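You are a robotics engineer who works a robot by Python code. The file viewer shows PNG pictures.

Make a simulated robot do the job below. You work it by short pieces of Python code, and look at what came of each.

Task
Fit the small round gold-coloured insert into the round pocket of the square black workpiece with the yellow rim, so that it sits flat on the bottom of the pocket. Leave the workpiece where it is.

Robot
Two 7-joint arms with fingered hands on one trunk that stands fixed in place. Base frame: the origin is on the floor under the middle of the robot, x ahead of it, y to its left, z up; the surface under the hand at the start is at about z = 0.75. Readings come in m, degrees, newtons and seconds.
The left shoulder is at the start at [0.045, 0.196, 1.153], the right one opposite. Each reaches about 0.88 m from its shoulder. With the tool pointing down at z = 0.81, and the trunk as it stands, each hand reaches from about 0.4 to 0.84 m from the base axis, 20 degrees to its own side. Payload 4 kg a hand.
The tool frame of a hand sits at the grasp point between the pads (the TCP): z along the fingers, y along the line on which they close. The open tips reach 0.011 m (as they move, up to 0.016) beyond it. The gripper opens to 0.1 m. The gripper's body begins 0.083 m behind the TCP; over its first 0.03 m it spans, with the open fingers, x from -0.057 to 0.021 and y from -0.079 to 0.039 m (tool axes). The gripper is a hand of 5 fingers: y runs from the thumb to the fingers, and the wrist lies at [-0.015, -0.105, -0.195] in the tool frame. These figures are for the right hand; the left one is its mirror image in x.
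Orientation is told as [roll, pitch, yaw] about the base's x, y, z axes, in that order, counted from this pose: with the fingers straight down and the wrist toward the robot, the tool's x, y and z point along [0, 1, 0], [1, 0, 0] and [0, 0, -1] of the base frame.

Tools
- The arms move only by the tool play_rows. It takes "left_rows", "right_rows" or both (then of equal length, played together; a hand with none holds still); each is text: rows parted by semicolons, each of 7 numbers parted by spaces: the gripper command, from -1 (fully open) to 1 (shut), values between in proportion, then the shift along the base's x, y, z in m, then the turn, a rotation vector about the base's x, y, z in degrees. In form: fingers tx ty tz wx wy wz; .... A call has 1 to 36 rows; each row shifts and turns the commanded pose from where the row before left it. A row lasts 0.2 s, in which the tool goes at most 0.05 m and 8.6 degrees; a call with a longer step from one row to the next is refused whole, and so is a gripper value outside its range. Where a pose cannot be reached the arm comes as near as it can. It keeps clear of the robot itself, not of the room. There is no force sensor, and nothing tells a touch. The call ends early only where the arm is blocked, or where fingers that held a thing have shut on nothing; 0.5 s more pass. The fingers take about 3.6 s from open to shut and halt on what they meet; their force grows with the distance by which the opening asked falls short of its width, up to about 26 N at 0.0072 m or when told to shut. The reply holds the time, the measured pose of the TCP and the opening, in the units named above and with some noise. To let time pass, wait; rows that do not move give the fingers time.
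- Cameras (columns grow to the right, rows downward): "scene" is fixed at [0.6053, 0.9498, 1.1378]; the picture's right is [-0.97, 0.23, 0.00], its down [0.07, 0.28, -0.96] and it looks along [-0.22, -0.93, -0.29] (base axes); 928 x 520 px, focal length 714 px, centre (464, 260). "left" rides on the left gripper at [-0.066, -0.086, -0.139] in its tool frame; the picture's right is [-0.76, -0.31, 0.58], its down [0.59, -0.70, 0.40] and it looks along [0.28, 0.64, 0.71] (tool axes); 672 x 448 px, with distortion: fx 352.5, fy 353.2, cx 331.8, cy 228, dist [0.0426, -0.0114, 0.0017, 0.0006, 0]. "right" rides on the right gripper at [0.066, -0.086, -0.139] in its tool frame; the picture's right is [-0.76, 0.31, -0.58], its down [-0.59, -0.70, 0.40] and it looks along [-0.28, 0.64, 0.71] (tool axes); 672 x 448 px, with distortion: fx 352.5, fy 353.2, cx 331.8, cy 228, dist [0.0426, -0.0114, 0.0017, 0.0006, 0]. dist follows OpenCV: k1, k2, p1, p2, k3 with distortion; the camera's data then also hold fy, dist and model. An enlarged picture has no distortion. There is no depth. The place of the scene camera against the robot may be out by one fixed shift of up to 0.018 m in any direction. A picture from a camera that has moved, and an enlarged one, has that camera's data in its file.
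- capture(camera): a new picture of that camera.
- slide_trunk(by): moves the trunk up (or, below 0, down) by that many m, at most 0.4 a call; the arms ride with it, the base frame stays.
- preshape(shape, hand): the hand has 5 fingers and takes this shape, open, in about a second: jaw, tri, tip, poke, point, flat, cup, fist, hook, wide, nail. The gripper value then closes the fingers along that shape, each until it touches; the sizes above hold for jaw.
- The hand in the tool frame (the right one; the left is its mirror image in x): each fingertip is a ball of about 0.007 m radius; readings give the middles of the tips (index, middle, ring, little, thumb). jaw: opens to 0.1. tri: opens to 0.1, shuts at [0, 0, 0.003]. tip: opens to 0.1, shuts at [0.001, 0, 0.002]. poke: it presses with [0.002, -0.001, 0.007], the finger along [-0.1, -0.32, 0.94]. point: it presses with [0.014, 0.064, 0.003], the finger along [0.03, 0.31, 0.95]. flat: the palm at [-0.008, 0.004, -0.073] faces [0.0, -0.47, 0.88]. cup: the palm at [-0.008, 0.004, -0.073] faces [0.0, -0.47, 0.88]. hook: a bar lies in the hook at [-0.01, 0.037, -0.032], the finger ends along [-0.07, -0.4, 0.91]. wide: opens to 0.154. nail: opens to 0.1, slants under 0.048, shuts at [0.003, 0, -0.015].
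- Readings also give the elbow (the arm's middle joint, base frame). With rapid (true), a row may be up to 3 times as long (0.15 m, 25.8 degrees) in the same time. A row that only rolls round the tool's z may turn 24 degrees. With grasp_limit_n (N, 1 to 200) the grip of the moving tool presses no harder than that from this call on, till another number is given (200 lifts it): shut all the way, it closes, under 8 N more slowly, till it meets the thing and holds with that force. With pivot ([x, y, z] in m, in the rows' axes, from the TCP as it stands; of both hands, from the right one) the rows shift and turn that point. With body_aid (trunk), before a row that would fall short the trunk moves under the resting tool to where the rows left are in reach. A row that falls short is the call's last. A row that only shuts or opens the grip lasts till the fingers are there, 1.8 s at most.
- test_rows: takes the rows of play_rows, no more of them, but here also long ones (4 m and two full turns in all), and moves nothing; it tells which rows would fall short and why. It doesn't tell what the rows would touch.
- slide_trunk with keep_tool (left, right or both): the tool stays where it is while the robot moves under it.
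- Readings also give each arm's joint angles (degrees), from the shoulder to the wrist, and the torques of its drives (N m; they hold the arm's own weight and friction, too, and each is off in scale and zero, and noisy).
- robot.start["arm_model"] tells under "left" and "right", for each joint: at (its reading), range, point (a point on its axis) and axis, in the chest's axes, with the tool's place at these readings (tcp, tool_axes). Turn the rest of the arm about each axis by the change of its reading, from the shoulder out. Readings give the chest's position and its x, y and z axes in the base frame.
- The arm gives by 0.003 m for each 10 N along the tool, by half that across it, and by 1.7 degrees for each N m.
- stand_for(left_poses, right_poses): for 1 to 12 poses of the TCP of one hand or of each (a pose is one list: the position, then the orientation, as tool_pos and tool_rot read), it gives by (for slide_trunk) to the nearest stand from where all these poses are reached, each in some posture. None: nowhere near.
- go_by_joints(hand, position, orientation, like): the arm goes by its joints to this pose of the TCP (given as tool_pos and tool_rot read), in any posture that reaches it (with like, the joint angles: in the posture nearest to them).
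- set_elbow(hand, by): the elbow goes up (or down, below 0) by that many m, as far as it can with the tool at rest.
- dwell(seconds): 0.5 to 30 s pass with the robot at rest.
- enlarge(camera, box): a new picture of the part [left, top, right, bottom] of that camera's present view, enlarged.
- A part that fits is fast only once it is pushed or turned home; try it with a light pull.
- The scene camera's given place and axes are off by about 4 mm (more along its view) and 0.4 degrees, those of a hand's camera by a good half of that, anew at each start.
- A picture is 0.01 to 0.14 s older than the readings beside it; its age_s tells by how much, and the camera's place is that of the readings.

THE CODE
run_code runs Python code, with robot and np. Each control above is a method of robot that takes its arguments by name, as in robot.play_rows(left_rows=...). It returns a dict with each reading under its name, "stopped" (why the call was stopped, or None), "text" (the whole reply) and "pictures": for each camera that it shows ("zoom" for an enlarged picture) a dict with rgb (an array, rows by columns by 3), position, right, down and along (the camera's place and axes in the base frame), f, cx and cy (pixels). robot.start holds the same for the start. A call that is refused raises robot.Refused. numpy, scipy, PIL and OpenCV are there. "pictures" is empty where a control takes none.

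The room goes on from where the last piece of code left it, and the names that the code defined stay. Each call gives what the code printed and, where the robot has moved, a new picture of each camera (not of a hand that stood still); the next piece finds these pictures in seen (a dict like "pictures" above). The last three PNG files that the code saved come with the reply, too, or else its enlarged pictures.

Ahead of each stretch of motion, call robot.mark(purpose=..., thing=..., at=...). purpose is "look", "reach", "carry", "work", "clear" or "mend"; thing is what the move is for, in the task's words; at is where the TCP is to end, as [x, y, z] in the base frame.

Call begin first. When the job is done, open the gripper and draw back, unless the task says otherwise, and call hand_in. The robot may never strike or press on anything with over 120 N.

Request:
begin()

```text
The code runs in /workdir/runs/start0.
time: 0.0
left_tool_pos: [0.3318, 0.4267, 1.053]
left_tool_rot: [-0.1, 0.0, 0.0]
left_finger_gap: 0.0998
left_shape: jaw
left_fingertips: [[-0.0064, 0.0543, -0.0002], [0.0112, 0.0568, 0.0035], [0.0278, 0.0572, -0.0002], [0.0426, 0.0527, -0.0212], [0.0001, -0.0576, 0.0028]]
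left_joint angles: [-17.8, 63.2, 62.7, 133.2, 80.5, -99.1, 18.8]
left_joint torques: [2.98, 12.84, 5.48, -0.21, -0.15, 0.86, 0.01]
left_elbow: [0.0086, 0.5147, 1.0286]
right_tool_pos: [0.4509, 0.0074, 1.0585]
right_tool_rot: [0.1, 0.0, -0.1]
right_finger_gap: 0.0998
right_shape: jaw
right_fingertips: [[0.0071, 0.0546, -0.0004], [-0.0106, 0.0569, 0.004], [-0.0281, 0.0578, 0.0004], [-0.0434, 0.0528, -0.0212], [0.0001, -0.0581, 0.0037]]
right_joint angles: [97.4, 25.1, -73.8, 123.2, -116.6, 106.2, -90.3]
right_joint torques: [15.82, -0.66, 7.85, -1.16, -0.66, -0.08, 0.1]
right_elbow: [0.3664, -0.3151, 1.1746]
trunk travel left (down, up): [-0.352, 0.395]
chest position: [0.026, 0.0001, 1.1546]
chest axes: [[0.9964, 0.0001, -0.0854], [-0.0001, 1.0, -0.0001], [0.0854, 0.0001, 0.9964]]
at 0 s; pictures: scene, right, left
```

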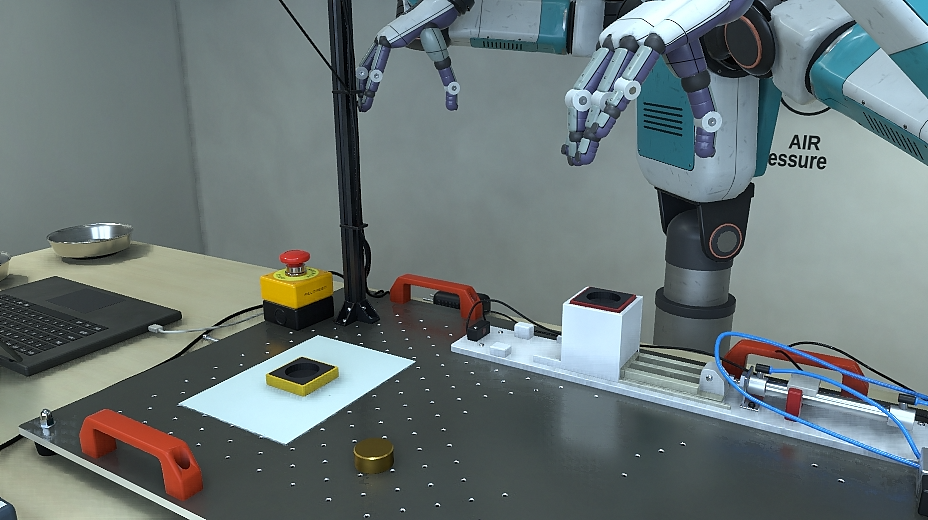

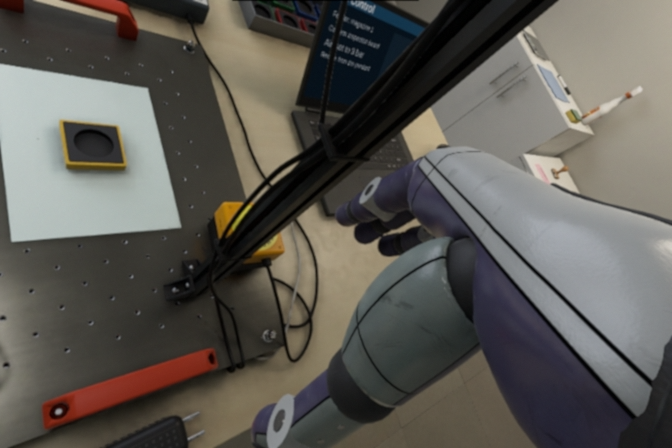

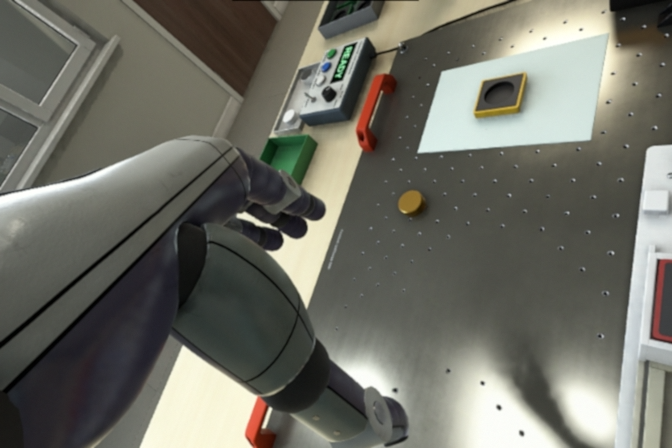

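```python
import json
from PIL import Image
S=robot.start
for k,v in S.items():
    if k not in('pictures','text'): print(k,v)
for c,p in S['pictures'].items():
    print(c,{k:(v if k!='rgb' else v.shape) for k,v in p.items()})
z1=robot.enlarge(camera='scene',box=[334,426,414,486])
z2=robot.enlarge(camera='scene',box=[252,340,352,410])
for z in (z1,z2):
    print({k:(v if k!='rgb' else v.shape) for k,v in z['pictures']['zoom'].items()})
```

```text
stopped None
time 0.0
left_tool_pos [0.3318, 0.4267, 1.053]
left_tool_rot [-0.1, 0.0, 0.0]
left_finger_gap 0.0998
left_shape jaw
left_fingertips [[-0.0064, 0.0543, -0.0002], [0.0112, 0.0568, 0.0035], [0.0278, 0.0572, -0.0002], [0.0426, 0.0527, -0.0212], [0.0001, -0.0576, 0.0028]]
left_joint angles [-17.8, 63.2, 62.7, 133.2, 80.5, -99.1, 18.8]
left_joint torques [2.98, 12.84, 5.48, -0.21, -0.15, 0.86, 0.01]
left_elbow [0.0086, 0.5147, 1.0286]
right_tool_pos [0.4509, 0.0074, 1.0585]
right_tool_rot [0.1, 0.0, -0.1]
right_finger_gap 0.0998
right_shape jaw
right_fingertips [[0.0071, 0.0546, -0.0004], [-0.0106, 0.0569, 0.004], [-0.0281, 0.0578, 0.0004], [-0.0434, 0.0528, -0.0212], [0.0001, -0.0581, 0.0037]]
right_joint angles [97.4, 25.1, -73.8, 123.2, -116.6, 106.2, -90.3]
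right_joint torques [15.82, -0.66, 7.85, -1.16, -0.66, -0.08, 0.1]
right_elbow [0.3664, -0.3151, 1.1746]
trunk travel left (down, up) [-0.352, 0.395]
chest position [0.026, 0.0001, 1.1546]
chest axes [[0.9964, 0.0001, -0.0854], [-0.0001, 1.0, -0.0001], [0.0854, 0.0001, 0.9964]]
arm_model {'left': {'at': [-17.8, 63.19, 62.67, 133.2, 80.51, -99.13, 18.81], 'range': [[-66.0, 170.0], [-23.0, 147.0], [-147.0, 147.0], [2.0, 144.0], [-164.0, 164.0], [-115.0, 115.0], [-172.0, 172.0]], 'point': [[0.0196, 0.1251, 0.0003], [0.0196, 0.196, 0.0003], [0.0054, 0.2879, -0.0439], [-0.007, 0.5145, -0.1284], [0.0638, 0.5103, -0.0499], [0.1908, 0.4416, 0.11], [0.2275, 0.4416, 0.0691]], 'axis': [[0.0, -1.0, -0.0001], [0.9523, 0.0001, -0.3053], [0.1377, -0.8926, 0.4294], [0.7209, -0.207, -0.6614], [-0.5894, 0.319, -0.7422], [-0.2408, -0.9463, -0.2155], [-0.6678, 0.0005, 0.7443]], 'slides': [False, False, False, False, False, False, False], 'tcp': [0.3122, 0.4265, -0.0752], 'tool_axes': [[0.0008, 1.0, 0.0001], [0.9963, -0.0008, 0.0854], [0.0854, 0.0, -0.9963]]}, 'right': {'at': [97.39, 25.15, -73.83, 123.16, -116.59, 106.2, -90.32], 'range': [[-66.0, 170.0], [-23.0, 147.0], [-147.0, 147.0], [2.0, 144.0], [-164.0, 164.0], [-115.0, 115.0], [-172.0, 172.0]], 'point': [[0.0196, -0.1254, 0.0002], [0.0196, -0.1963, 0.0002], [0.112, -0.2401, 0.0122], [0.3389, -0.3157, 0.0503], [0.3494, -0.2148, 0.0802], [0.3101, -0.0079, 0.1257], [0.3469, -0.0079, 0.0848]], 'axis': [[0.0, -1.0, -0.0001], [0.1289, 0.0001, -0.9917], [0.8977, -0.425, 0.1167], [-0.2412, -0.2522, 0.9371], [-0.1822, 0.9602, 0.2115], [-0.7445, 0.0057, -0.6676], [0.6676, 0.0001, -0.7445]], 'slides': [False, False, False, False, False, False, False], 'tcp': [0.4315, 0.0071, -0.0596], 'tool_axes': [[0.0001, 1.0, 0.0002], [0.9964, -0.0001, 0.0851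], [0.0851, 0.0002, -0.9964]]}}
scene {'position': array([0.6053, 0.9498, 1.1378]), 'right': array([-0.9731,  0.2304,  0.    ]), 'down': array([ 0.0672,  0.2839, -0.9565]), 'along': array([-0.2204, -0.9308, -0.2918]), 'f': 714.3, 'cx': 464.0, 'cy': 260.0, 'age_s': 0.111, 'rgb': (520, 928, 3)}
right {'position': array([0.3656, 0.0727, 1.1974]), 'right': array([ 0.3071, -0.7569,  0.5769]), 'down': array([-0.7042, -0.5884, -0.3973]), 'along': array([ 0.6402, -0.2842, -0.7137]), 'f': 352.5, 'cx': 331.8, 'cy': 228.0, 'fy': 353.2, 'dist': array([ 0.0426, -0.0114,  0.0017,  0.0006,  0.    ]), 'model': 'radial', 'age_s': 0.089, 'rgb': (448, 672, 3)}
left {'position': array([0.2446, 0.3615, 1.191 ]), 'right': array([-0.3058, -0.7578, -0.5765]), 'down': array([-0.703 ,  0.588 , -0.4002]), 'along': array([ 0.6422,  0.2829, -0.7124]), 'f': 352.5, 'cx': 331.8, 'cy': 228.0, 'fy': 353.2, 'dist': array([ 0.0426, -0.0114,  0.0017,  0.0006,  0.    ]), 'model': 'radial', 'age_s': 0.104, 'rgb': (448, 672, 3)}
{'position': array([0.6053, 0.9498, 1.1378]), 'right': array([-0.9731,  0.2304,  0.    ]), 'down': array([ 0.0672,  0.2839, -0.9565]), 'along': array([-0.2204, -0.9308, -0.2918]), 'f': 6191.0, 'cx': 1244.0, 'cy': -1438.7, 'age_s': 0.111, 'rgb': (520, 928, 3)}
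{'position': array([0.6053, 0.9498, 1.1378]), 'right': array([-0.9731,  0.2304,  0.    ]), 'down': array([ 0.0672,  0.2839, -0.9565]), 'along': array([-0.2204, -0.9308, -0.2918]), 'f': 5306.6, 'cx': 1667.4, 'cy': -594.3, 'age_s': 0.111, 'rgb': (520, 928, 3)}
at 0 s; pictures: 002_zoom.png, 003_zoom.png
```

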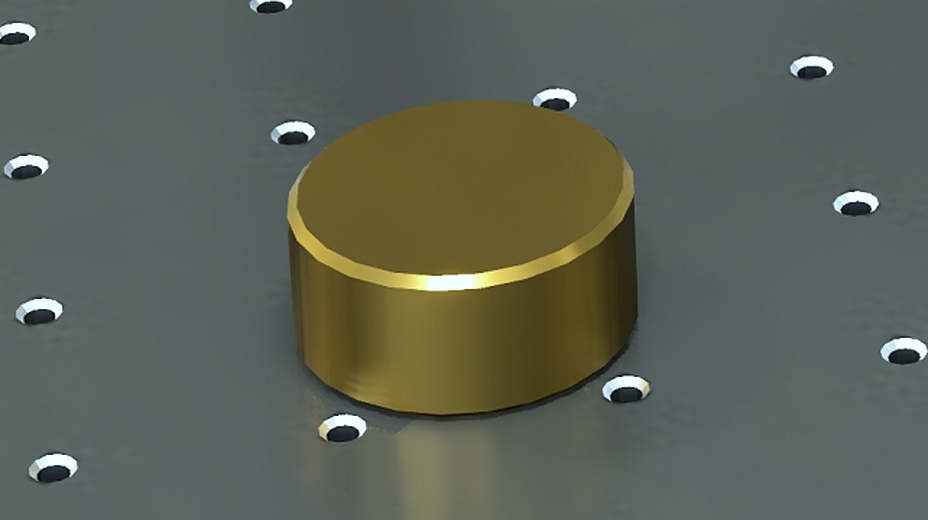

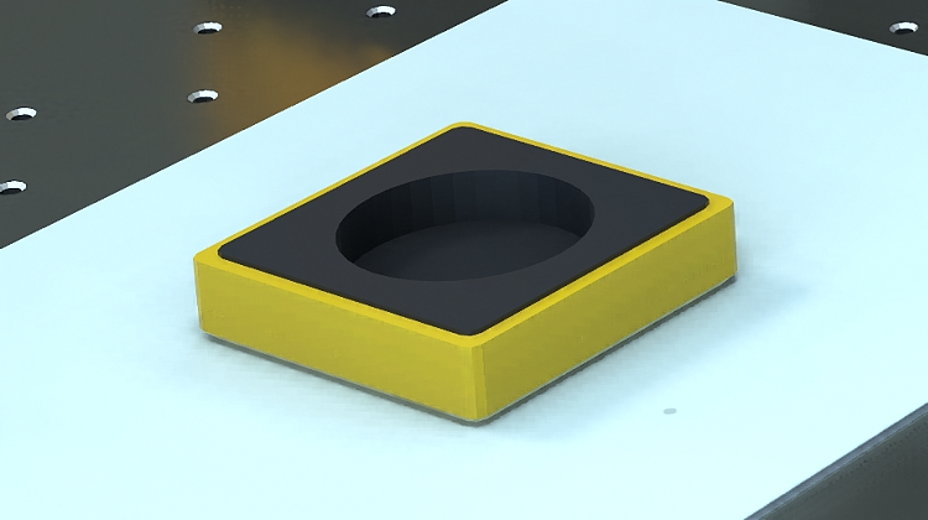

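```python
z3=robot.enlarge(camera='left',box=[372,176,452,230])
z4=robot.enlarge(camera='left',box=[452,63,548,127])
z5=robot.enlarge(camera='right',box=[40,110,146,180])
for z in (z3,z4,z5):
    print({k:(v if k!='rgb' else v.shape) for k,v in z['pictures']['zoom'].items()})
```

```text
{'position': array([0.2446, 0.3615, 1.191 ]), 'right': array([-0.3058, -0.7578, -0.5765]), 'down': array([-0.703 ,  0.588 , -0.4002]), 'along': array([ 0.6422,  0.2829, -0.7124]), 'f': 2932.9, 'cx': -328.4, 'cy': 431.3, 'age_s': 0.104, 'rgb': (448, 672, 3)}
{'position': array([0.2446, 0.3615, 1.191 ]), 'right': array([-0.3058, -0.7578, -0.5765]), 'down': array([-0.703 ,  0.588 , -0.4002]), 'along': array([ 0.6422,  0.2829, -0.7124]), 'f': 2485.4, 'cx': -832.1, 'cy': 1149.0, 'age_s': 0.104, 'rgb': (448, 672, 3)}
{'position': array([0.3656, 0.0727, 1.1974]), 'right': array([ 0.3071, -0.7569,  0.5769]), 'down': array([-0.7042, -0.5884, -0.3973]), 'along': array([ 0.6402, -0.2842, -0.7137]), 'f': 2281.1, 'cx': 1853.6, 'cy': 753.8, 'age_s': 0.089, 'rgb': (448, 672, 3)}
at 0 s; pictures: 004_zoom.png, 005_zoom.png, 006_zoom.png
```

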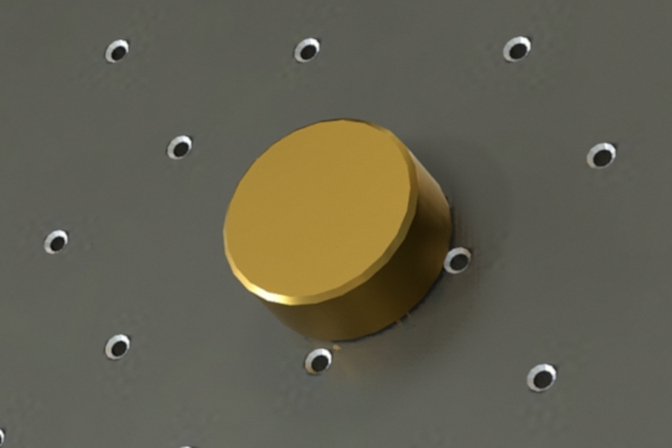

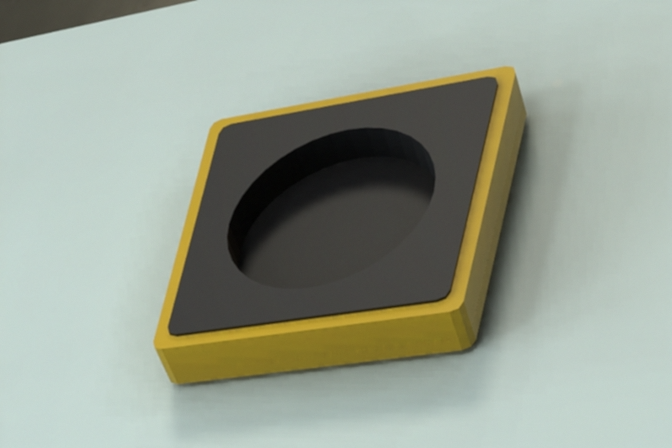

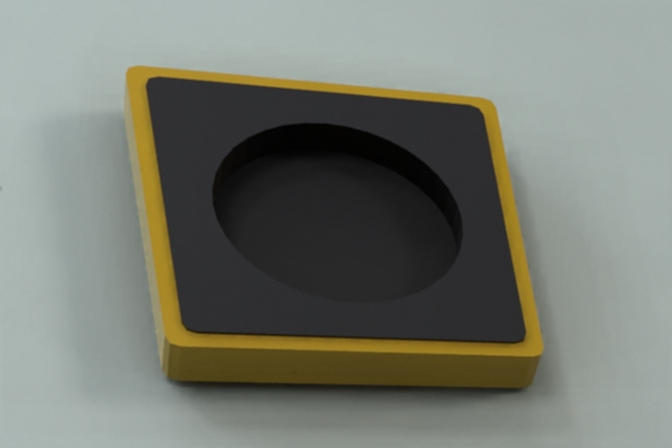

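```python
import cv2
from scipy.optimize import least_squares
from scipy.spatial.transform import Rotation as Rot
def ray(p,u,v):
    if 'dist' in p:
        K=np.array([[p['f'],0,p['cx']],[0,p['fy'],p['cy']],[0,0,1]])
        x,y=cv2.undistortPoints(np.array([[[u,v]]],float),K,p['dist'])[0,0]
    else: x,y=(u-p['cx'])/p['f'],(v-p['cy'])/p['f']
    d=p['along']+x*p['right']+y*p['down']
    return np.array(p['position']),d/np.linalg.norm(d)
def proj(p,X):
    X=np.atleast_2d(X)-p['position']
    c=np.c_[X@p['right'],X@p['down'],X@p['along']]
    if 'dist' in p:
        K=np.array([[p['f'],0,p['cx']],[0,p['fy'],p['cy']],[0,0,1]])
        return cv2.projectPoints(c,np.zeros(3),np.zeros(3),K,p['dist'])[0][:,0]
    return np.c_[p['cx']+p['f']*c[:,0]/c[:,2],p['cy']+p['f']*c[:,1]/c[:,2]]
def onz(p,u,v,z):
    o,d=ray(p,u,v); return o+d*(z-o[2])/d[2]
def tri(rs):
    A=sum(np.eye(3)-np.outer(d,d) for o,d in rs); b=sum((np.eye(3)-np.outer(d,d))@o for o,d in rs)
    X=np.linalg.solve(A,b)
    return X,[round(float(np.linalg.norm(np.cross(X-o,d))),4) for o,d in rs]
Z=[None]+[z['pictures']['zoom'] for z in (z1,z2,z3,z4,z5)]
np.set_printoptions(precision=4,suppress=True)
print('insert top',tri([ray(Z[1],461,187),ray(Z[3],318,208)]))
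print('pocket',tri([ray(Z[2],465,225),ray(Z[4],331,208),ray(Z[5],338,212)]))
print('pocket LR',tri([ray(Z[4],331,208),ray(Z[5],338,212)]))
print('pocket SL',tri([ray(Z[2],465,225),ray(Z[4],331,208)]))
print('pocket SR',tri([ray(Z[2],465,225),ray(Z[5],338,212)]))
# black corners
for s,l,r in [((212,252),(221,126),(145,76)),((463,123),(499,74),(483,106)),((716,202),(449,298),(527,343)),((469,339),(167,337),(183,332))]:
    print(tri([ray(Z[2],*s),ray(Z[4],*l),ray(Z[5],*r)]),tri([ray(Z[4],*l),ray(Z[5],*r)]))
for u,v in [(343,429),(626,390),(555,100),(293,133),(856,203),(812,68),(39,311),(26,167)]:
    print('s',u,v,onz(Z[1],u,v,0.75))
for u,v in [(457,260),(318,361),(179,147),(307,50),(117,51),(517,48),(601,155),(542,377),(117,347),(56,241)]:
    print('l',u,v,onz(Z[3],u,v,0.75))
```

```text
insert top (array([0.5537, 0.3955, 0.7962]), [0.0021, 0.0021])
pocket (array([0.6116, 0.2186, 0.7932]), [0.0029, 0.0019, 0.0025])
pocket LR (array([0.6124, 0.2192, 0.7898]), [0.0014, 0.0014])
pocket SL (array([0.6122, 0.22  , 0.7946]), [0.0019, 0.0019])
pocket SR (array([0.6114, 0.217 , 0.7936]), [0.0024, 0.0024])
(array([0.6286, 0.2393, 0.8039]), [0.0196, 0.0141, 0.0256]) (array([0.5889, 0.2364, 0.8408]), [0.0078, 0.0078])
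(array([0.6138, 0.1991, 0.8095]), [0.0058, 0.0165, 0.0185]) (array([0.6035, 0.1981, 0.8255]), [0.0164, 0.0164])
(array([0.592 , 0.1981, 0.7843]), [0.0157, 0.0186, 0.0255]) (array([0.6427, 0.1965, 0.7232]), [0.0075, 0.0075])
(array([0.6067, 0.2392, 0.7783]), [0.0108, 0.0206, 0.0264]) (array([0.6101, 0.2419, 0.7645]), [0.0227, 0.0227])
s 343 429 [0.5662 0.3627 0.75  ]
s 626 390 [0.5355 0.3624 0.75  ]
s 555 100 [0.5354 0.301  0.75  ]
s 293 133 [0.5662 0.3012 0.75  ]
s 856 203 [0.5046 0.3313 0.75  ]
s 812 68 [0.5047 0.3009 0.75  ]
s 39 311 [0.597  0.3321 0.75  ]
s 26 167 [0.597  0.3015 0.75  ]
l 457 260 [0.559  0.3854 0.75  ]
l 318 361 [0.559  0.4156 0.75  ]
l 179 147 [0.6195 0.4156 0.75  ]
l 307 50 [0.6194 0.3852 0.75  ]
l 117 51 [0.6496 0.4155 0.75  ]
l 517 48 [0.5893 0.3549 0.75  ]
l 601 155 [0.5591 0.355  0.75  ]
l 542 377 [0.5287 0.3852 0.75  ]
l 117 347 [0.5891 0.4459 0.75  ]
l 56 241 [0.6195 0.4457 0.75  ]
at 0 s; pictures: none, as the robot has not moved
```

```python
def zoom(cam,box):
    return robot.enlarge(camera=cam,box=[int(round(b)) for b in box])['pictures']['zoom']
tiles={'scene':[],'left':[],'right':[]}
for x in (60,260,460,660):
    for y in (290,400):
        tiles['scene'].append(zoom('scene',[x,y,x+214,y+120]))
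for x in (350,500):
    for y in (20,120,220,320):
        tiles['left'].append(zoom('left',[x,y,x+165,y+110]))
for x in (0,120):
    for y in (20,120,220,320):
        tiles['right'].append(zoom('right',[x,y,x+165,y+110]))
Image.fromarray(tiles['scene'][3]['rgb']).save('a.png')
Image.fromarray(tiles['left'][5]['rgb']).save('b.png')
Image.fromarray(tiles['right'][2]['rgb']).save('c.png')
```

```text
at 0 s; pictures: a.png, b.png, c.png
```

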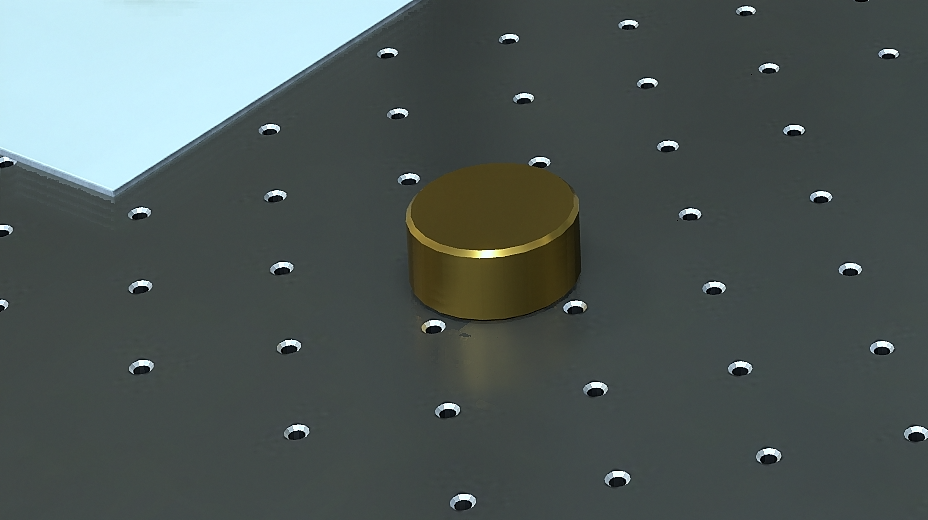

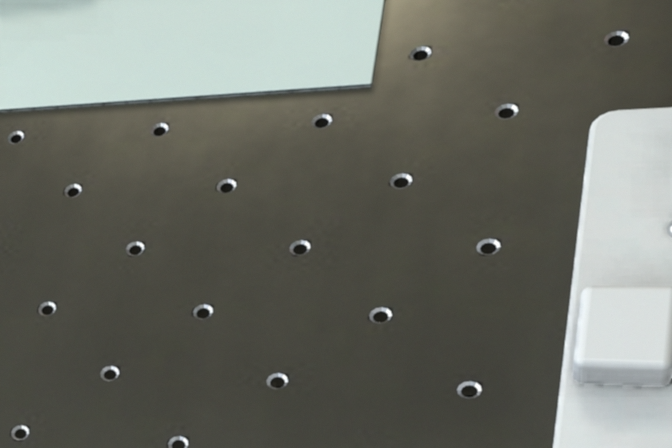

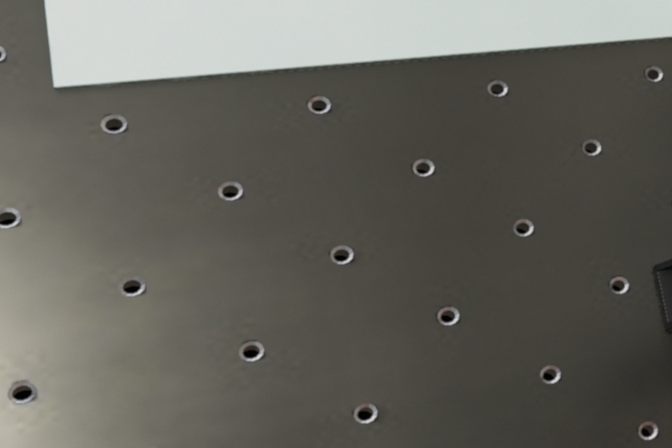

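```python
def holes(p,z=0.777):
    g=cv2.cvtColor(p['rgb'],cv2.COLOR_RGB2GRAY)
    bg=cv2.medianBlur(g,61).astype(int)
    m=((np.abs(g.astype(int)-bg)>25)&(bg<135)).astype(np.uint8)
    m=cv2.morphologyEx(m,cv2.MORPH_CLOSE,np.ones((5,5),np.uint8))
    cs,_=cv2.findContours(m,cv2.RETR_EXTERNAL,cv2.CHAIN_APPROX_NONE)
    out=[]
    H,W=g.shape
    for c in cs:
        if len(c)<20: continue
        x,y,w,h=cv2.boundingRect(c)
        if x<2 or y<2 or x+w>W-2 or y+h>H-2 or w>70 or h>70: continue
        hull=cv2.convexHull(c)
        P=np.array([onz(p,*q,z) for q in hull[:,0].astype(float)])[:,:2]
        M=cv2.moments(hull)
        if M['m00']<30: continue
        u,v=M['m10']/M['m00']+.5,M['m01']/M['m00']+.5
        C=onz(p,u-.5,v-.5,z)
        r=np.linalg.norm(P-C[:2],axis=1)
        if 0.0018<r.mean()<0.003 and r.std()<0.0003: out.append((u,v,onz(p,u,v,z)))
    return out
obs=[]
for cam in tiles:
    for p in tiles[cam]:
        for u,v,C in holes(p): obs.append((cam,p,u,v,C))
pitch=0.02835
for cam in tiles:
    C=np.array([o[4] for o in obs if o[0]==cam])
    ij=(C[:,:2]-[0.54,0.384])/pitch
    print(cam,len(C),np.median(ij-np.round(ij),axis=0),np.std(ij-np.round(ij),axis=0))
```

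```text
scene 109 [ 0.0007 -0.3516] [0.054 0.112]
left 90 [-0.0113 -0.0212] [0.023  0.0119]
right 60 [-0.0851 -0.1297] [0.0509 0.0525]
at 0 s; pictures: none, as the robot has not moved
```

```python
off={'scene':np.array([0,-0.35]),'left':np.array([0,-.02]),'right':np.array([-.08,-.13])}
O=[(cam,p,u,v,np.round((C[:2]-[0.54,0.384])/pitch-off[cam])) for cam,p,u,v,C in obs]
cams=['scene','left','right']
def corr(p,c):
    # c: translation(3) and rotvec(3) in camera axes
    B=np.c_[p['right'],p['down'],p['along']]
    q=dict(p); q['position']=p['position']+B@c[:3]
    B2=B@Rot.from_rotvec(c[3:]).as_matrix()
    q['right'],q['down'],q['along']=B2.T
    return q
sig={'scene':[.009]*3+[np.radians(.3)]*3,'left':[.002]*3+[np.radians(.2)]*3,'right':[.002]*3+[np.radians(.2)]*3}
def gridpt(g,ij):
    c,s=np.cos(g[3]),np.sin(g[3])
    return np.array([g[0]+g[4]*(c*ij[0]-s*ij[1]),g[1]+g[4]*(s*ij[0]+c*ij[1]),g[2]])
def res(x):
    r=[]
    for cam,p,u,v,ij in O:
        k=cams.index(cam)
        r+=list((proj(corr(p,x[5+6*k:11+6*k]),gridpt(x[:5],ij))[0]-[u,v])/0.7)
    for k,cam in enumerate(cams): r+=list(x[5+6*k:11+6*k]/sig[cam])
    return np.array(r)
x0=np.r_[0.54,0.384,0.777,0,pitch,np.zeros(18)]
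sol=least_squares(res,x0,loss='soft_l1',x_scale=0.001)
x=sol.x; G=x[:5]; CC={cam:x[5+6*k:11+6*k] for k,cam in enumerate(cams)}
print(G,G[4]); 
for c in cams: print(c,CC[c][:3],np.degrees(CC[c][3:]))
r=res(x)[:-18]; print(np.median(np.abs(r)),np.abs(r).max())
print(np.sqrt(np.diag(np.linalg.inv(sol.jac.T@sol.jac)))[:5])
ZC=[None,corr(Z[1],CC['scene']),corr(Z[2],CC['scene']),corr(Z[3],CC['left']),corr(Z[4],CC['left']),corr(Z[5],CC['right'])]
print('insert top',tri([ray(ZC[1],461,187),ray(ZC[3],318,208)]))
print('pocket',tri([ray(ZC[2],465,225),ray(ZC[4],331,208),ray(ZC[5],338,212)]))
```

```text
[ 0.5396  0.3825  0.7773 -0.0017  0.0284] 0.028362203208430917
scene [ 0.0032  0.0044 -0.0019] [ 0.0436 -0.014   0.3539]
left [0.0024 0.0005 0.0002] [ 0.1466 -0.1602  0.026 ]
right [ 0.0006 -0.0022 -0.0007] [-0.0135 -0.0945  0.0626]
0.2295678083494376 75.63404334613551
[0.0026 0.0024 0.0037 0.0024 0.0002]
insert top (array([0.5537, 0.3953, 0.7931]), [0.0001, 0.0001])
pocket (array([0.6115, 0.2196, 0.7926]), [0.0003, 0.0002, 0.0003])
at 0 s; pictures: none, as the robot has not moved
```

```python
def circ(c,r,n=120):
    t=np.linspace(0,2*np.pi,n,endpoint=False); return np.c_[c[0]+r*np.cos(t),c[1]+r*np.sin(t),np.full(n,c[2])]
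def fitcirc(views,c0,r0,fixz=None):
    def f(x):
        z=x[2] if fixz is None else fixz
        return [np.linalg.norm(onz(p,u,v,z)[:2]-x[:2])-x[3] for p,pts in views for u,v in pts]+[1e-6*(x[2]-c0[2])]
    s=least_squares(f,np.r_[c0,r0],x_scale=.001); return s.x,np.abs(s.fun).max()
def draw(p,curves,name,gamma=1.0,scale=1):
    im=(255*(p['rgb']/255.)**gamma).astype(np.uint8).copy()
    if scale!=1: im=cv2.resize(im,None,fx=scale,fy=scale,interpolation=cv2.INTER_CUBIC)
    for X,col in curves:
        for u,v in proj(p,X): cv2.circle(im,(int(u*scale),int(v*scale)),1,col,-1)
    Image.fromarray(im).save(name); return im
top=fitcirc([(ZC[1],[(298,200),(623,175),(450,274),(470,100),(350,258),(560,247),(380,118),(580,127)]),(ZC[3],[(225,238),(411,183),(345,121),(290,296),(262,155),(370,262)])],[.5537,.3953,.793],.017)
print('top face',top)
pk=fitcirc([(ZC[2],[(335,236),(595,213),(485,169),(445,281),(380,190),(560,253),(560,182),(370,270)]),(ZC[4],[(227,238),(435,178),(372,127),(285,289),(280,160)]),(ZC[5],[(212,192),(463,232),(310,123),(365,302),(410,155),(260,270)])],[.6115,.2196,.7926],.019)
print('pocket',pk)
for pts,p in [([(450,413),(350,395),(570,386)],ZC[1]),([(335,340),(420,298)],ZC[3])]:
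    for u,v in pts:
        zs=np.linspace(.77,.79,201); e=[abs(np.linalg.norm(onz(p,u,v,z)[:2]-top[0][:2])-0.0175) for z in zs]; print('bottom edge z',zs[np.argmin(e)])
for pts,p in [([(485,220),(400,236)],ZC[2]),([(375,156)],ZC[4]),([(310,151)],ZC[5])]:
    for u,v in pts:
        zs=np.linspace(.775,.79,151); e=[abs(np.linalg.norm(onz(p,u,v,z)[:2]-pk[0][:2])-pk[0][3]) for z in zs]; print('pocket floor z',zs[np.argmin(e)])
I=top[0][:3]; P=pk[0][:3]
draw(ZC[1],[(circ(I,top[0][3]),(255,0,0)),(circ(I-[0,0,.001],.0175),(0,255,0)),(circ(I-[0,0,.015],.0175),(0,255,255))],'a.png')
draw(ZC[2],[(circ(P,pk[0][3]),(255,0,0)),(circ(P-[0,0,.008],pk[0][3]),(0,255,0))],'b.png',.5)
draw(ZC[5],[(circ(P,pk[0][3]),(255,0,0)),(circ(P-[0,0,.008],pk[0][3]),(0,255,0))],'c.png',.5)
for s in [(212,252),(463,123),(716,202),(469,339)]: print(onz(ZC[2],*s,P[2]))
```

```text
top face (array([0.5539, 0.3955, 0.7934, 0.0163]), np.float64(0.0006464803147634493))
pocket (array([0.6116, 0.2195, 0.7928, 0.0186]), np.float64(0.0007814269749399604))
bottom edge z 0.7784
bottom edge z 0.7786000000000001
bottom edge z 0.7784
bottom edge z 0.7782
bottom edge z 0.7785
pocket floor z 0.7845
pocket floor z 0.7846000000000001
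pocket floor z 0.7846000000000001
pocket floor z 0.7841
[0.6478 0.22   0.7928]
[0.6114 0.1831 0.7928]
[0.5754 0.221  0.7928]
[0.6121 0.2574 0.7928]
at 0 s; pictures: a.png, b.png, c.png
```

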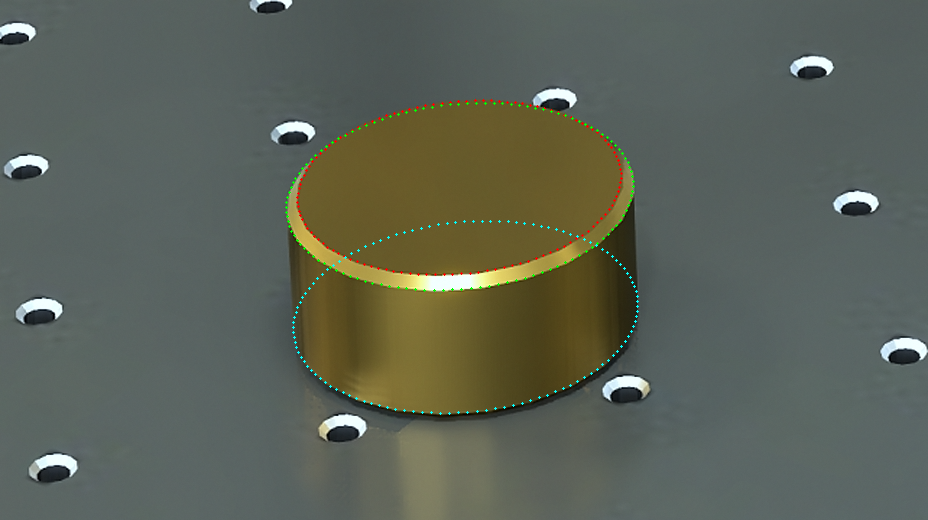

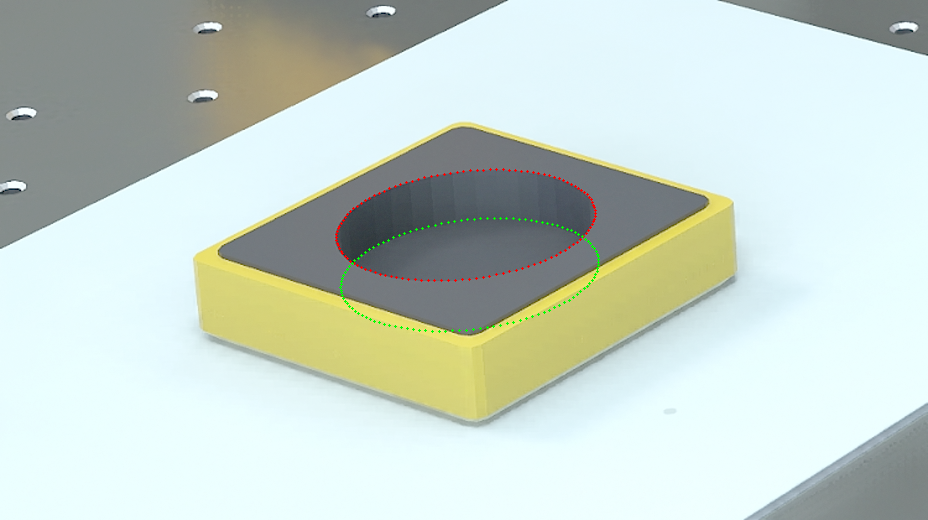

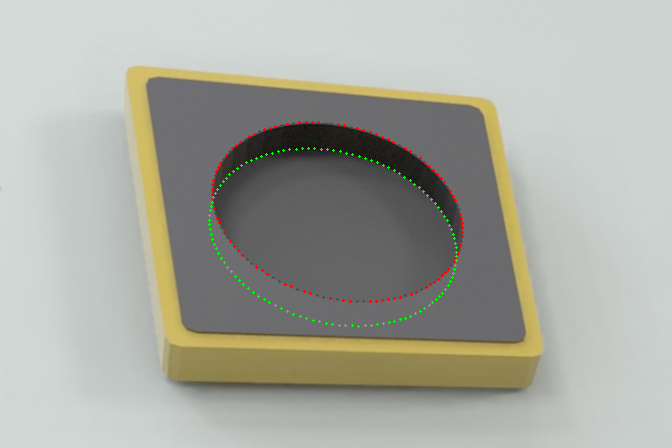

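```python
t=robot.test_rows(left_rows="-0.1 0.222 -0.034 -0.215 0 0 0; -0.1 0 0 -0.045 0 0 0; 1 0 0 0.04 0 0 0; 1 0.058 -0.176 0 0 0 0; 1 0 0 -0.035 0 0 0; -0.1 -0.05 0.05 0.15 0 0 0")
print(t['text'])
sc=corr(S['pictures']['scene'],CC['scene']); lc=corr(S['pictures']['left'],CC['left'])
print('white block foot',onz(sc,620,380,.785),onz(sc,561,366,.785))
print('pole foot',onz(sc,357,318,.777))
def toolR(rpy):
    return Rot.from_euler('xyz',rpy,degrees=True).as_matrix()@np.array([[0,1,0],[1,0,0],[0,0,-1.]]).T
def tips(r,h='left'):
    return np.array(r[h+'_tool_pos'])+np.array(r[h+'_fingertips'])@toolR(r[h+'_tool_rot']).T
zz=zoom('scene',[545,80,735,186]); draw(corr(zz,CC['scene']),[(tips(S),(255,0,0))],'a.png')
zz=zoom('scene',[340,50,480,128]); draw(corr(zz,CC['scene']),[(tips(S,'right'),(255,0,0))],'b.png')
```

```text
every row is in reach
left fingertips at the last pose, as now bent (base frame): [[0.616, 0.261, 0.948], [0.618, 0.278, 0.944], [0.619, 0.295, 0.948], [0.614, 0.31, 0.969], [0.503, 0.267, 0.945]]
white block foot [0.2789 0.3116 0.785 ] [0.3281 0.2632 0.785 ]
pole foot [0.5363 0.038  0.777 ]
at 0 s; pictures: scene, a.png, b.png
```

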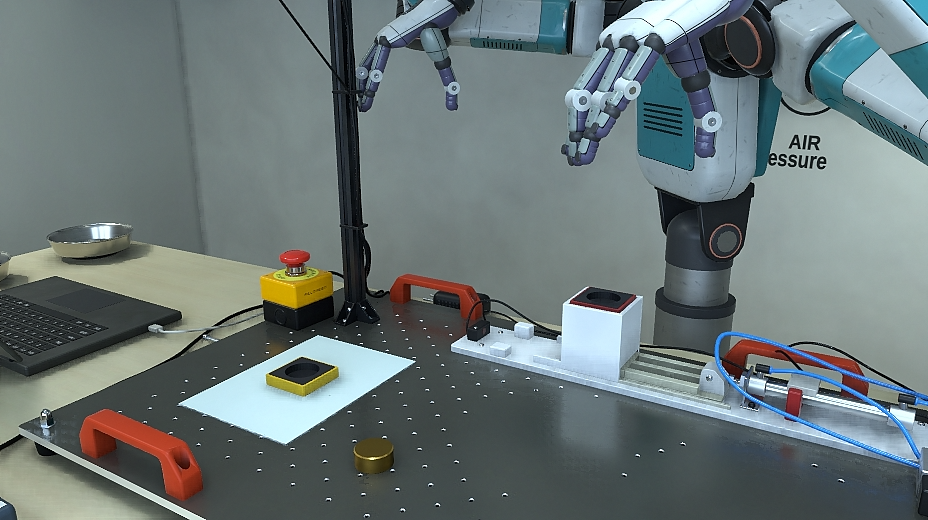

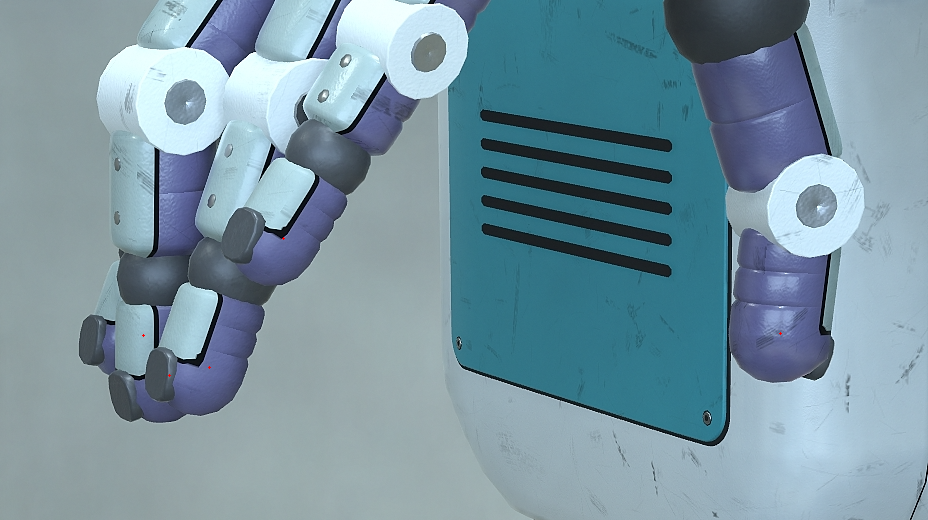

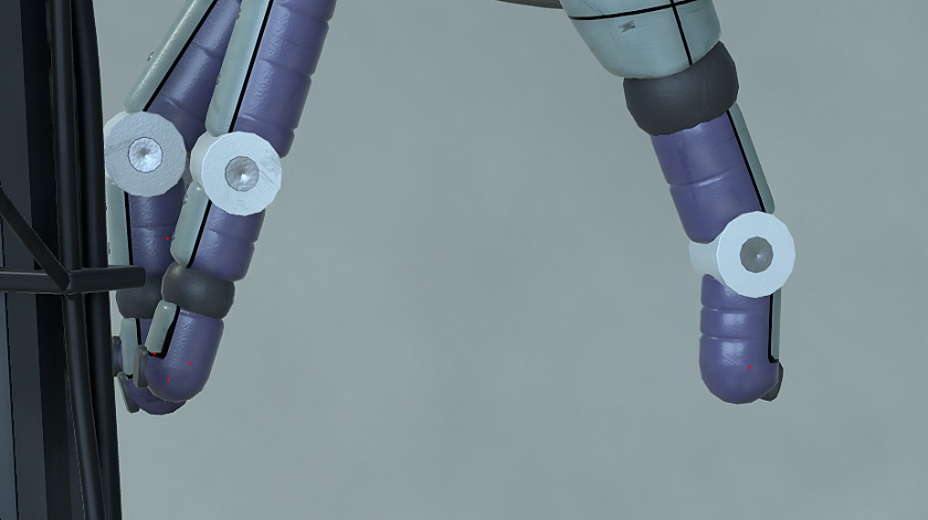

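```python
za=zoom('scene',[545,80,735,186]); zb=zoom('scene',[340,50,480,128])
print(proj(corr(za,CC['scene']),tips(S)),za['f'])
print(proj(corr(zb,CC['scene']),tips(S,'right')),zb['f'])
extra=[(za,tips(S)[4],(778,333),7),(zb,tips(S,'right')[4],(735,368),5),(zb,tips(S,'right')[0],(178,370),5)]
def res2(x):
    r=list(res(x))
    for p,X,uv,s in extra: r+=list((proj(corr(p,x[5:11]),X)[0]-uv)/s)
    return np.array(r)
sol2=least_squares(res2,sol.x,loss='soft_l1',x_scale=0.001)
x=sol2.x; print(x[:5],sol2.fun[-6:]); CC2={cam:x[5+6*k:11+6*k] for k,cam in enumerate(cams)}
for c in cams: print(c,CC2[c][:3],np.degrees(CC2[c][3:]))
print(np.sqrt(np.diag(np.linalg.inv(sol2.jac.T@sol2.jac)))[:5])
Image.fromarray(za['rgb'][::4,::4]).save('a.png')
```

```text
[[143.1216 335.6898]
 [169.1473 375.1045]
 [209.0987 367.2184]
 [283.2336 238.8699]
 [780.956  333.1769]] 3489.0
[[189.1241 363.0272]
 [168.9825 379.1116]
 [154.7821 353.9146]
 [167.0621 238.7605]
 [749.3244 367.1428]] 4735.1
[ 0.5376  0.3818  0.7787 -0.0026  0.0283] [-0.1043  0.5322  0.9319  0.2771 -0.122  -0.9239]
scene [0.0043 0.0033 0.001 ] [0.044  0.0336 0.369 ]
left [ 0.003   0.001  -0.0006] [ 0.1752 -0.1397  0.0614]
right [-0.0003 -0.0013 -0.0018] [-0.0448 -0.0813  0.0997]
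[0.0012 0.0016 0.0015 0.0024 0.0001]
at 0 s; pictures: a.png
```

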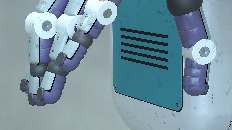

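```python
CC=CC2; G=sol2.x[:5]
ZC=[None,corr(Z[1],CC['scene']),corr(Z[2],CC['scene']),corr(Z[3],CC['left']),corr(Z[4],CC['left']),corr(Z[5],CC['right'])]
top=fitcirc([(ZC[1],[(298,200),(623,175),(450,274),(470,100),(350,258),(560,247),(380,118),(580,127)]),(ZC[3],[(225,238),(411,183),(345,121),(290,296),(262,155),(370,262)])],[.5537,.3953,.793],.017)
pk=fitcirc([(ZC[2],[(335,236),(595,213),(485,169),(445,281),(380,190),(560,253),(560,182),(370,270)]),(ZC[4],[(227,238),(435,178),(372,127),(285,289),(280,160)]),(ZC[5],[(212,192),(463,232),(310,123),(365,302),(410,155),(260,270)])],[.6115,.2196,.7926],.019)
I=top[0][:3]; P=pk[0][:3]; print(top,pk)
def bez(pts,n):
    pts=np.array(pts,float); tt=np.linspace(0,1,400)
    from math import comb
    k=len(pts)-1
    C=sum(comb(k,i)*(tt**i*(1-tt)**(k-i))[:,None]*pts[i] for i in range(k+1))
    L=np.r_[0,np.cumsum(np.linalg.norm(np.diff(C,axis=0),axis=1))]
    s=(1-np.cos(np.linspace(0,np.pi,n+1)))/2*L[-1]
    return np.c_[[np.interp(s,L,C[:,j]) for j in range(3)]].T
def rows(path,g,rot=(0,0,0)):
    D=np.diff(path,axis=0); g=np.broadcast_to(g,len(D)); w=np.linalg.norm(D,axis=1); w=w/w.sum()
    return '; '.join('%.3f %.5f %.5f %.5f %.3f %.3f %.3f'%(gi,*d,*(np.array(rot)*wi)) for gi,d,wi in zip(g,D,w))
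def show(r):
    for k in ('stopped','time','left_tool_pos','left_tool_rot','left_finger_gap','left_fingertips','left_joint torques','left_elbow','chest position'): print(k,r.get(k))
hov=np.array([I[0],I[1]-0.001,0.825])
robot.mark(purpose='reach',thing='gold-coloured insert',at=[float(v) for v in hov])
r=robot.preshape(shape='tri',hand='left'); show(r)
p0=np.array(r['left_tool_pos'])
r=robot.play_rows(left_rows=rows(bez([p0,hov+[-0.02,0,0.12],hov],14),-0.2)); show(r)
cmd=hov.copy()
print(tips(r))
zs=corr(zoom('scene',[290,385,470,486]),CC['scene']); zl=corr(zoom('left',[220,170,460,330]),CC['left'])
draw(zs,[(circ(I,.0163),(255,0,0)),(tips(r),(0,255,0))],'a.png'); draw(zl,[(circ(I,.0163),(255,0,0)),(tips(r),(0,255,0))],'b.png')
```

```text
(array([0.5518, 0.3947, 0.7948, 0.0163]), np.float64(0.0006442243969617418)) (array([0.6092, 0.2193, 0.7942, 0.0185]), np.float64(0.0007781378610270638))
stopped None
time 0.9
left_tool_pos [0.3318, 0.4266, 1.053]
left_tool_rot [-0.1, 0.0, 0.0]
left_finger_gap 0.0998
left_fingertips [[-0.0089, 0.054, 0.0002], [0.0094, 0.0574, 0.0043], [0.0238, -0.0144, -0.0346], [0.0347, -0.0142, -0.0411], [0.0001, -0.0576, 0.0028]]
left_joint torques [3.23, 12.62, 5.19, 0.06, -0.14, 0.83, 0.0]
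left_elbow [0.0086, 0.5147, 1.0286]
chest position [0.026, 0.0001, 1.1546]
stopped None
time 4.3
left_tool_pos [0.5518, 0.3952, 0.8241]
left_tool_rot [-0.1, 0.0, -0.1]
left_finger_gap 0.0605
left_fingertips [[-0.0089, 0.0368, 0.004], [0.0086, 0.0375, 0.0029], [0.0237, -0.0165, -0.0416], [0.0341, -0.017, -0.0482], [0.0002, -0.0384, 0.0029]]
left_joint torques [12.46, 6.1, 7.19, -1.65, -0.26, 0.43, 0.02]
left_elbow [0.2069, 0.4975, 1.2109]
chest position [0.0259, 0.0001, 1.155]
[[0.5886 0.3862 0.8201]
 [0.5893 0.4037 0.8212]
 [0.5353 0.419  0.8657]
 [0.5349 0.4294 0.8722]
 [0.5134 0.3955 0.8212]]
at 4 s; pictures: scene, left, a.png, b.png
```

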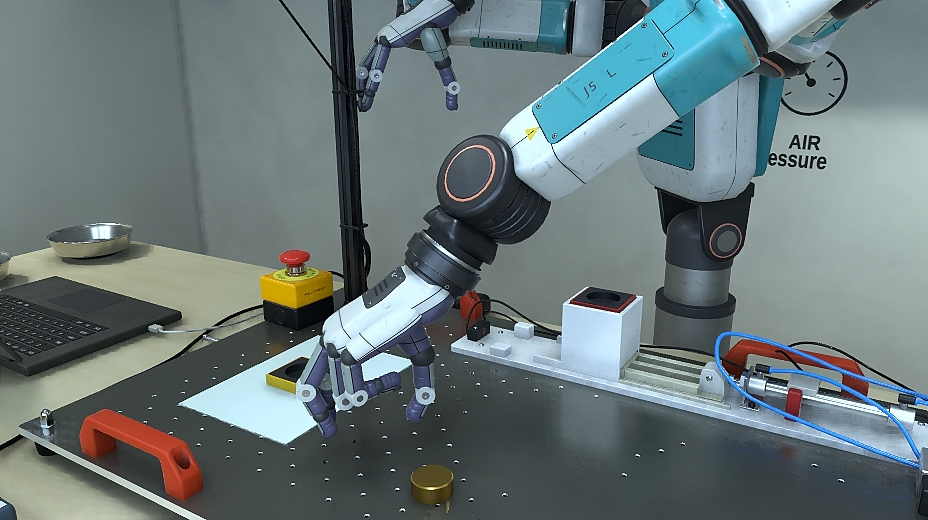

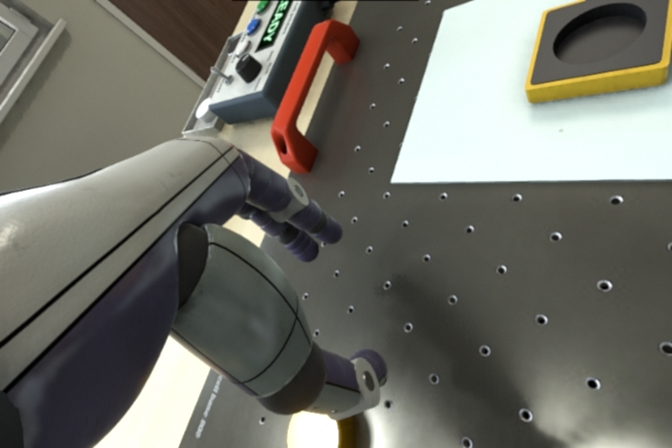

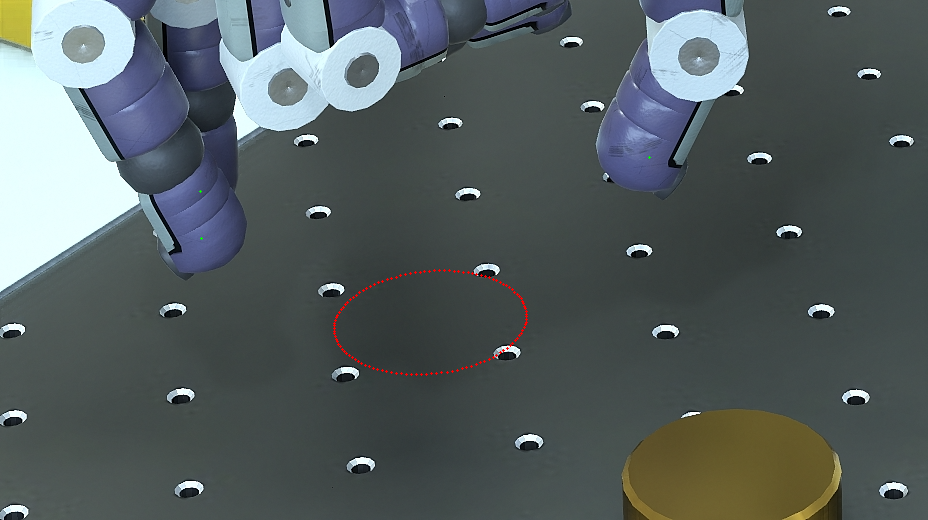

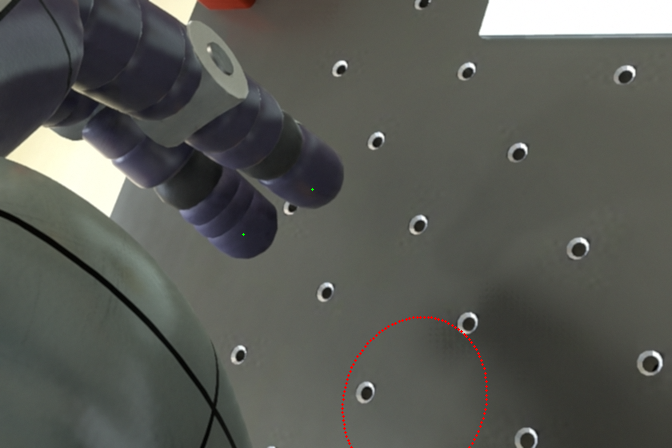

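```python
Y1=corr(zoom('scene',[392,454,472,514]),CC['scene'])
Y2=corr(zoom('left',[262,368,382,448]),CC['left'])
Y3=corr(zoom('right',[40,110,146,180]),CC['right'])
draw(Y1,[],'a.png');draw(Y2,[],'b.png');draw(Y3,[(circ(P,.0185),(255,0,0))],'c.png',.6)
```

```text
at 4 s; pictures: a.png, b.png, c.png
```

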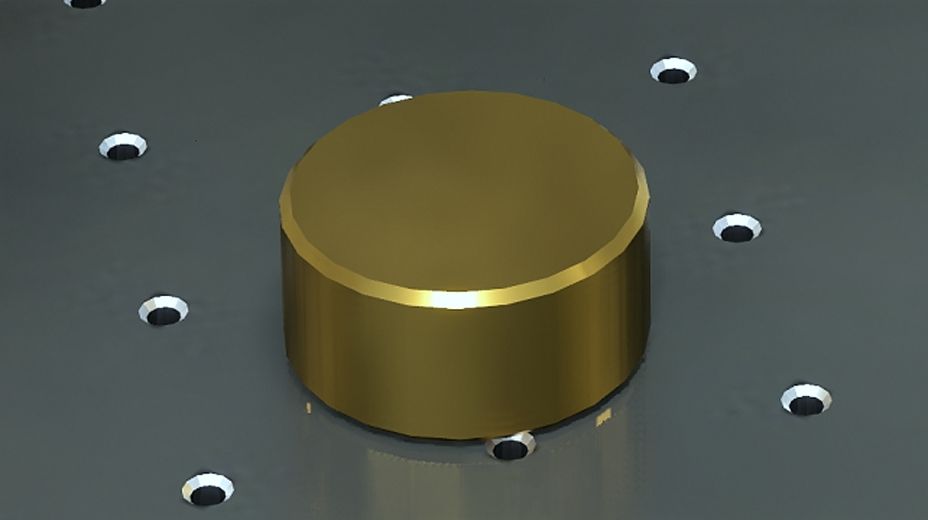

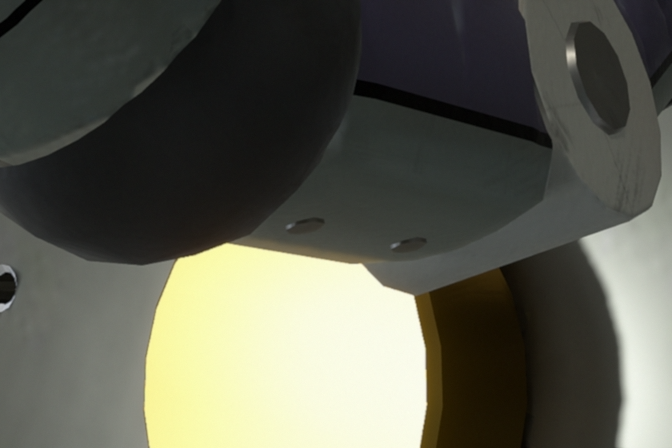

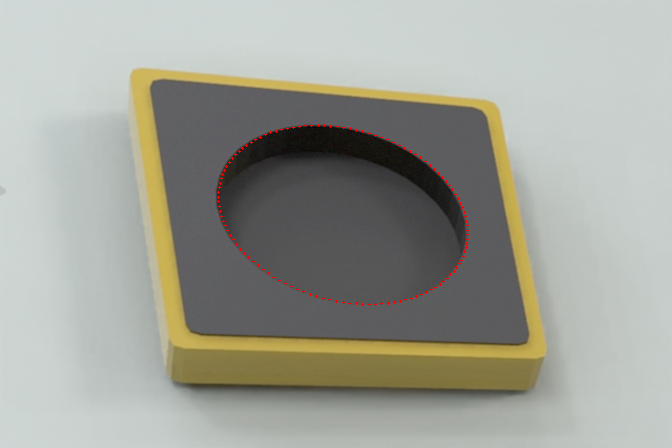

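```python
def addobs(boxes,cam='left'):
    n=0
    for b in boxes:
        p=zoom(cam,b); pc=corr(p,CC[cam])
        for u,v,C in holes(pc,G[2]):
            ij=np.round((C[:2]-G[:2])/G[4]); e=C-gridpt(G,ij)
            if np.linalg.norm(e)<.006: O2.append((len(poses),cam,p,u,v,ij)); n+=1
    poses.append(1); print('added',n,e)
O2=[];poses=[]
addobs([[330,180,510,300],[490,180,670,300],[380,310,560,430],[490,325,670,445],[310,0,490,120]])
r0=res(sol2.x)[:-18].reshape(-1,2); O=[o for o,e in zip(O,r0) if np.abs(e).max()<4]
def res3(x):
    r=list(res2(x[:23]))
    for k,cam,p,u,v,ij in O2:
        j=cams.index(cam)
        r+=list((proj(corr(p,x[5+6*j:11+6*j]+x[23+6*k:29+6*k]),gridpt(x[:5],ij))[0]-[u,v])/0.7)
    for k in range(len(poses)): r+=list(x[23+6*k:29+6*k]/([.0003]*3+[.0007]*3))
    return np.array(r)
sol3=least_squares(res3,np.r_[sol2.x,np.zeros(6)],loss='soft_l1',x_scale=0.001)
x=sol3.x; print(x[:5],x[23:]); CC={cam:x[5+6*k:11+6*k] for k,cam in enumerate(cams)}; G=x[:5]
for c in cams: print(c,CC[c][:3],np.degrees(CC[c][3:]))
print(np.sqrt(np.diag(np.linalg.inv(sol3.jac.T@sol3.jac)))[:5])
ZC=[None,corr(Z[1],CC['scene']),corr(Z[2],CC['scene']),corr(Z[3],CC['left']),corr(Z[4],CC['left']),corr(Z[5],CC['right'])]
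top0=fitcirc([(ZC[1],[(298,200),(623,175),(450,274),(470,100),(350,258),(560,247),(380,118),(580,127)]),(ZC[3],[(225,238),(411,183),(345,121),(290,296),(262,155),(370,262)])],[.5537,.3953,.793],.017)
pk=fitcirc([(ZC[2],[(335,236),(595,213),(485,169),(445,281),(380,190),(560,253),(560,182),(370,270)]),(ZC[4],[(227,238),(435,178),(372,127),(285,289),(280,160)]),(ZC[5],[(212,192),(463,232),(310,123),(365,302),(410,155),(260,270)])],[.6115,.2196,.7926],.019)
Y1=corr(zoom('scene',[392,454,472,514]),CC['scene']); Y2=corr(zoom('left',[262,368,382,448]),CC['left'])
top=fitcirc([(Y1,[(291,195),(639,188),(460,290),(475,90)])],[.52,.44,top0[0][2]],.0163,fixz=top0[0][2])
I=top[0][:3]; P=pk[0][:3]; print(top0,top,pk)
draw(Y1,[(circ(I,.0163),(255,0,0)),(circ(I-[0,0,.015],.0175),(0,255,0))],'a.png');draw(Y2,[(circ(I,.0163),(255,0,0)),(circ(I-[0,0,.015],.0175),(0,255,0))],'b.png')
```

```text
added 28 [ 0.0024 -0.0001  0.    ]
[ 0.5372  0.3818  0.7788 -0.0015  0.0283] [ 0.0008  0.0009 -0.     -0.0003  0.0006 -0.0007]
scene [0.0052 0.0033 0.0015] [ 0.0515 -0.0268  0.346 ]
left [ 0.0033  0.0012 -0.0007] [ 0.156  -0.1647  0.0074]
right [-0.0003 -0.0012 -0.0018] [-0.0024 -0.1027  0.0595]
[0.001  0.0016 0.0008 0.0021 0.    ]
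(array([0.5514, 0.3948, 0.7949, 0.0162]), np.float64(0.0006472937725163774)) (array([0.5096, 0.4491, 0.7949, 0.0164]), np.float64(7.073449132733584e-05)) (array([0.609 , 0.2195, 0.7943, 0.0185]), np.float64(0.0007539763718680918))
at 4 s; pictures: a.png, b.png
```

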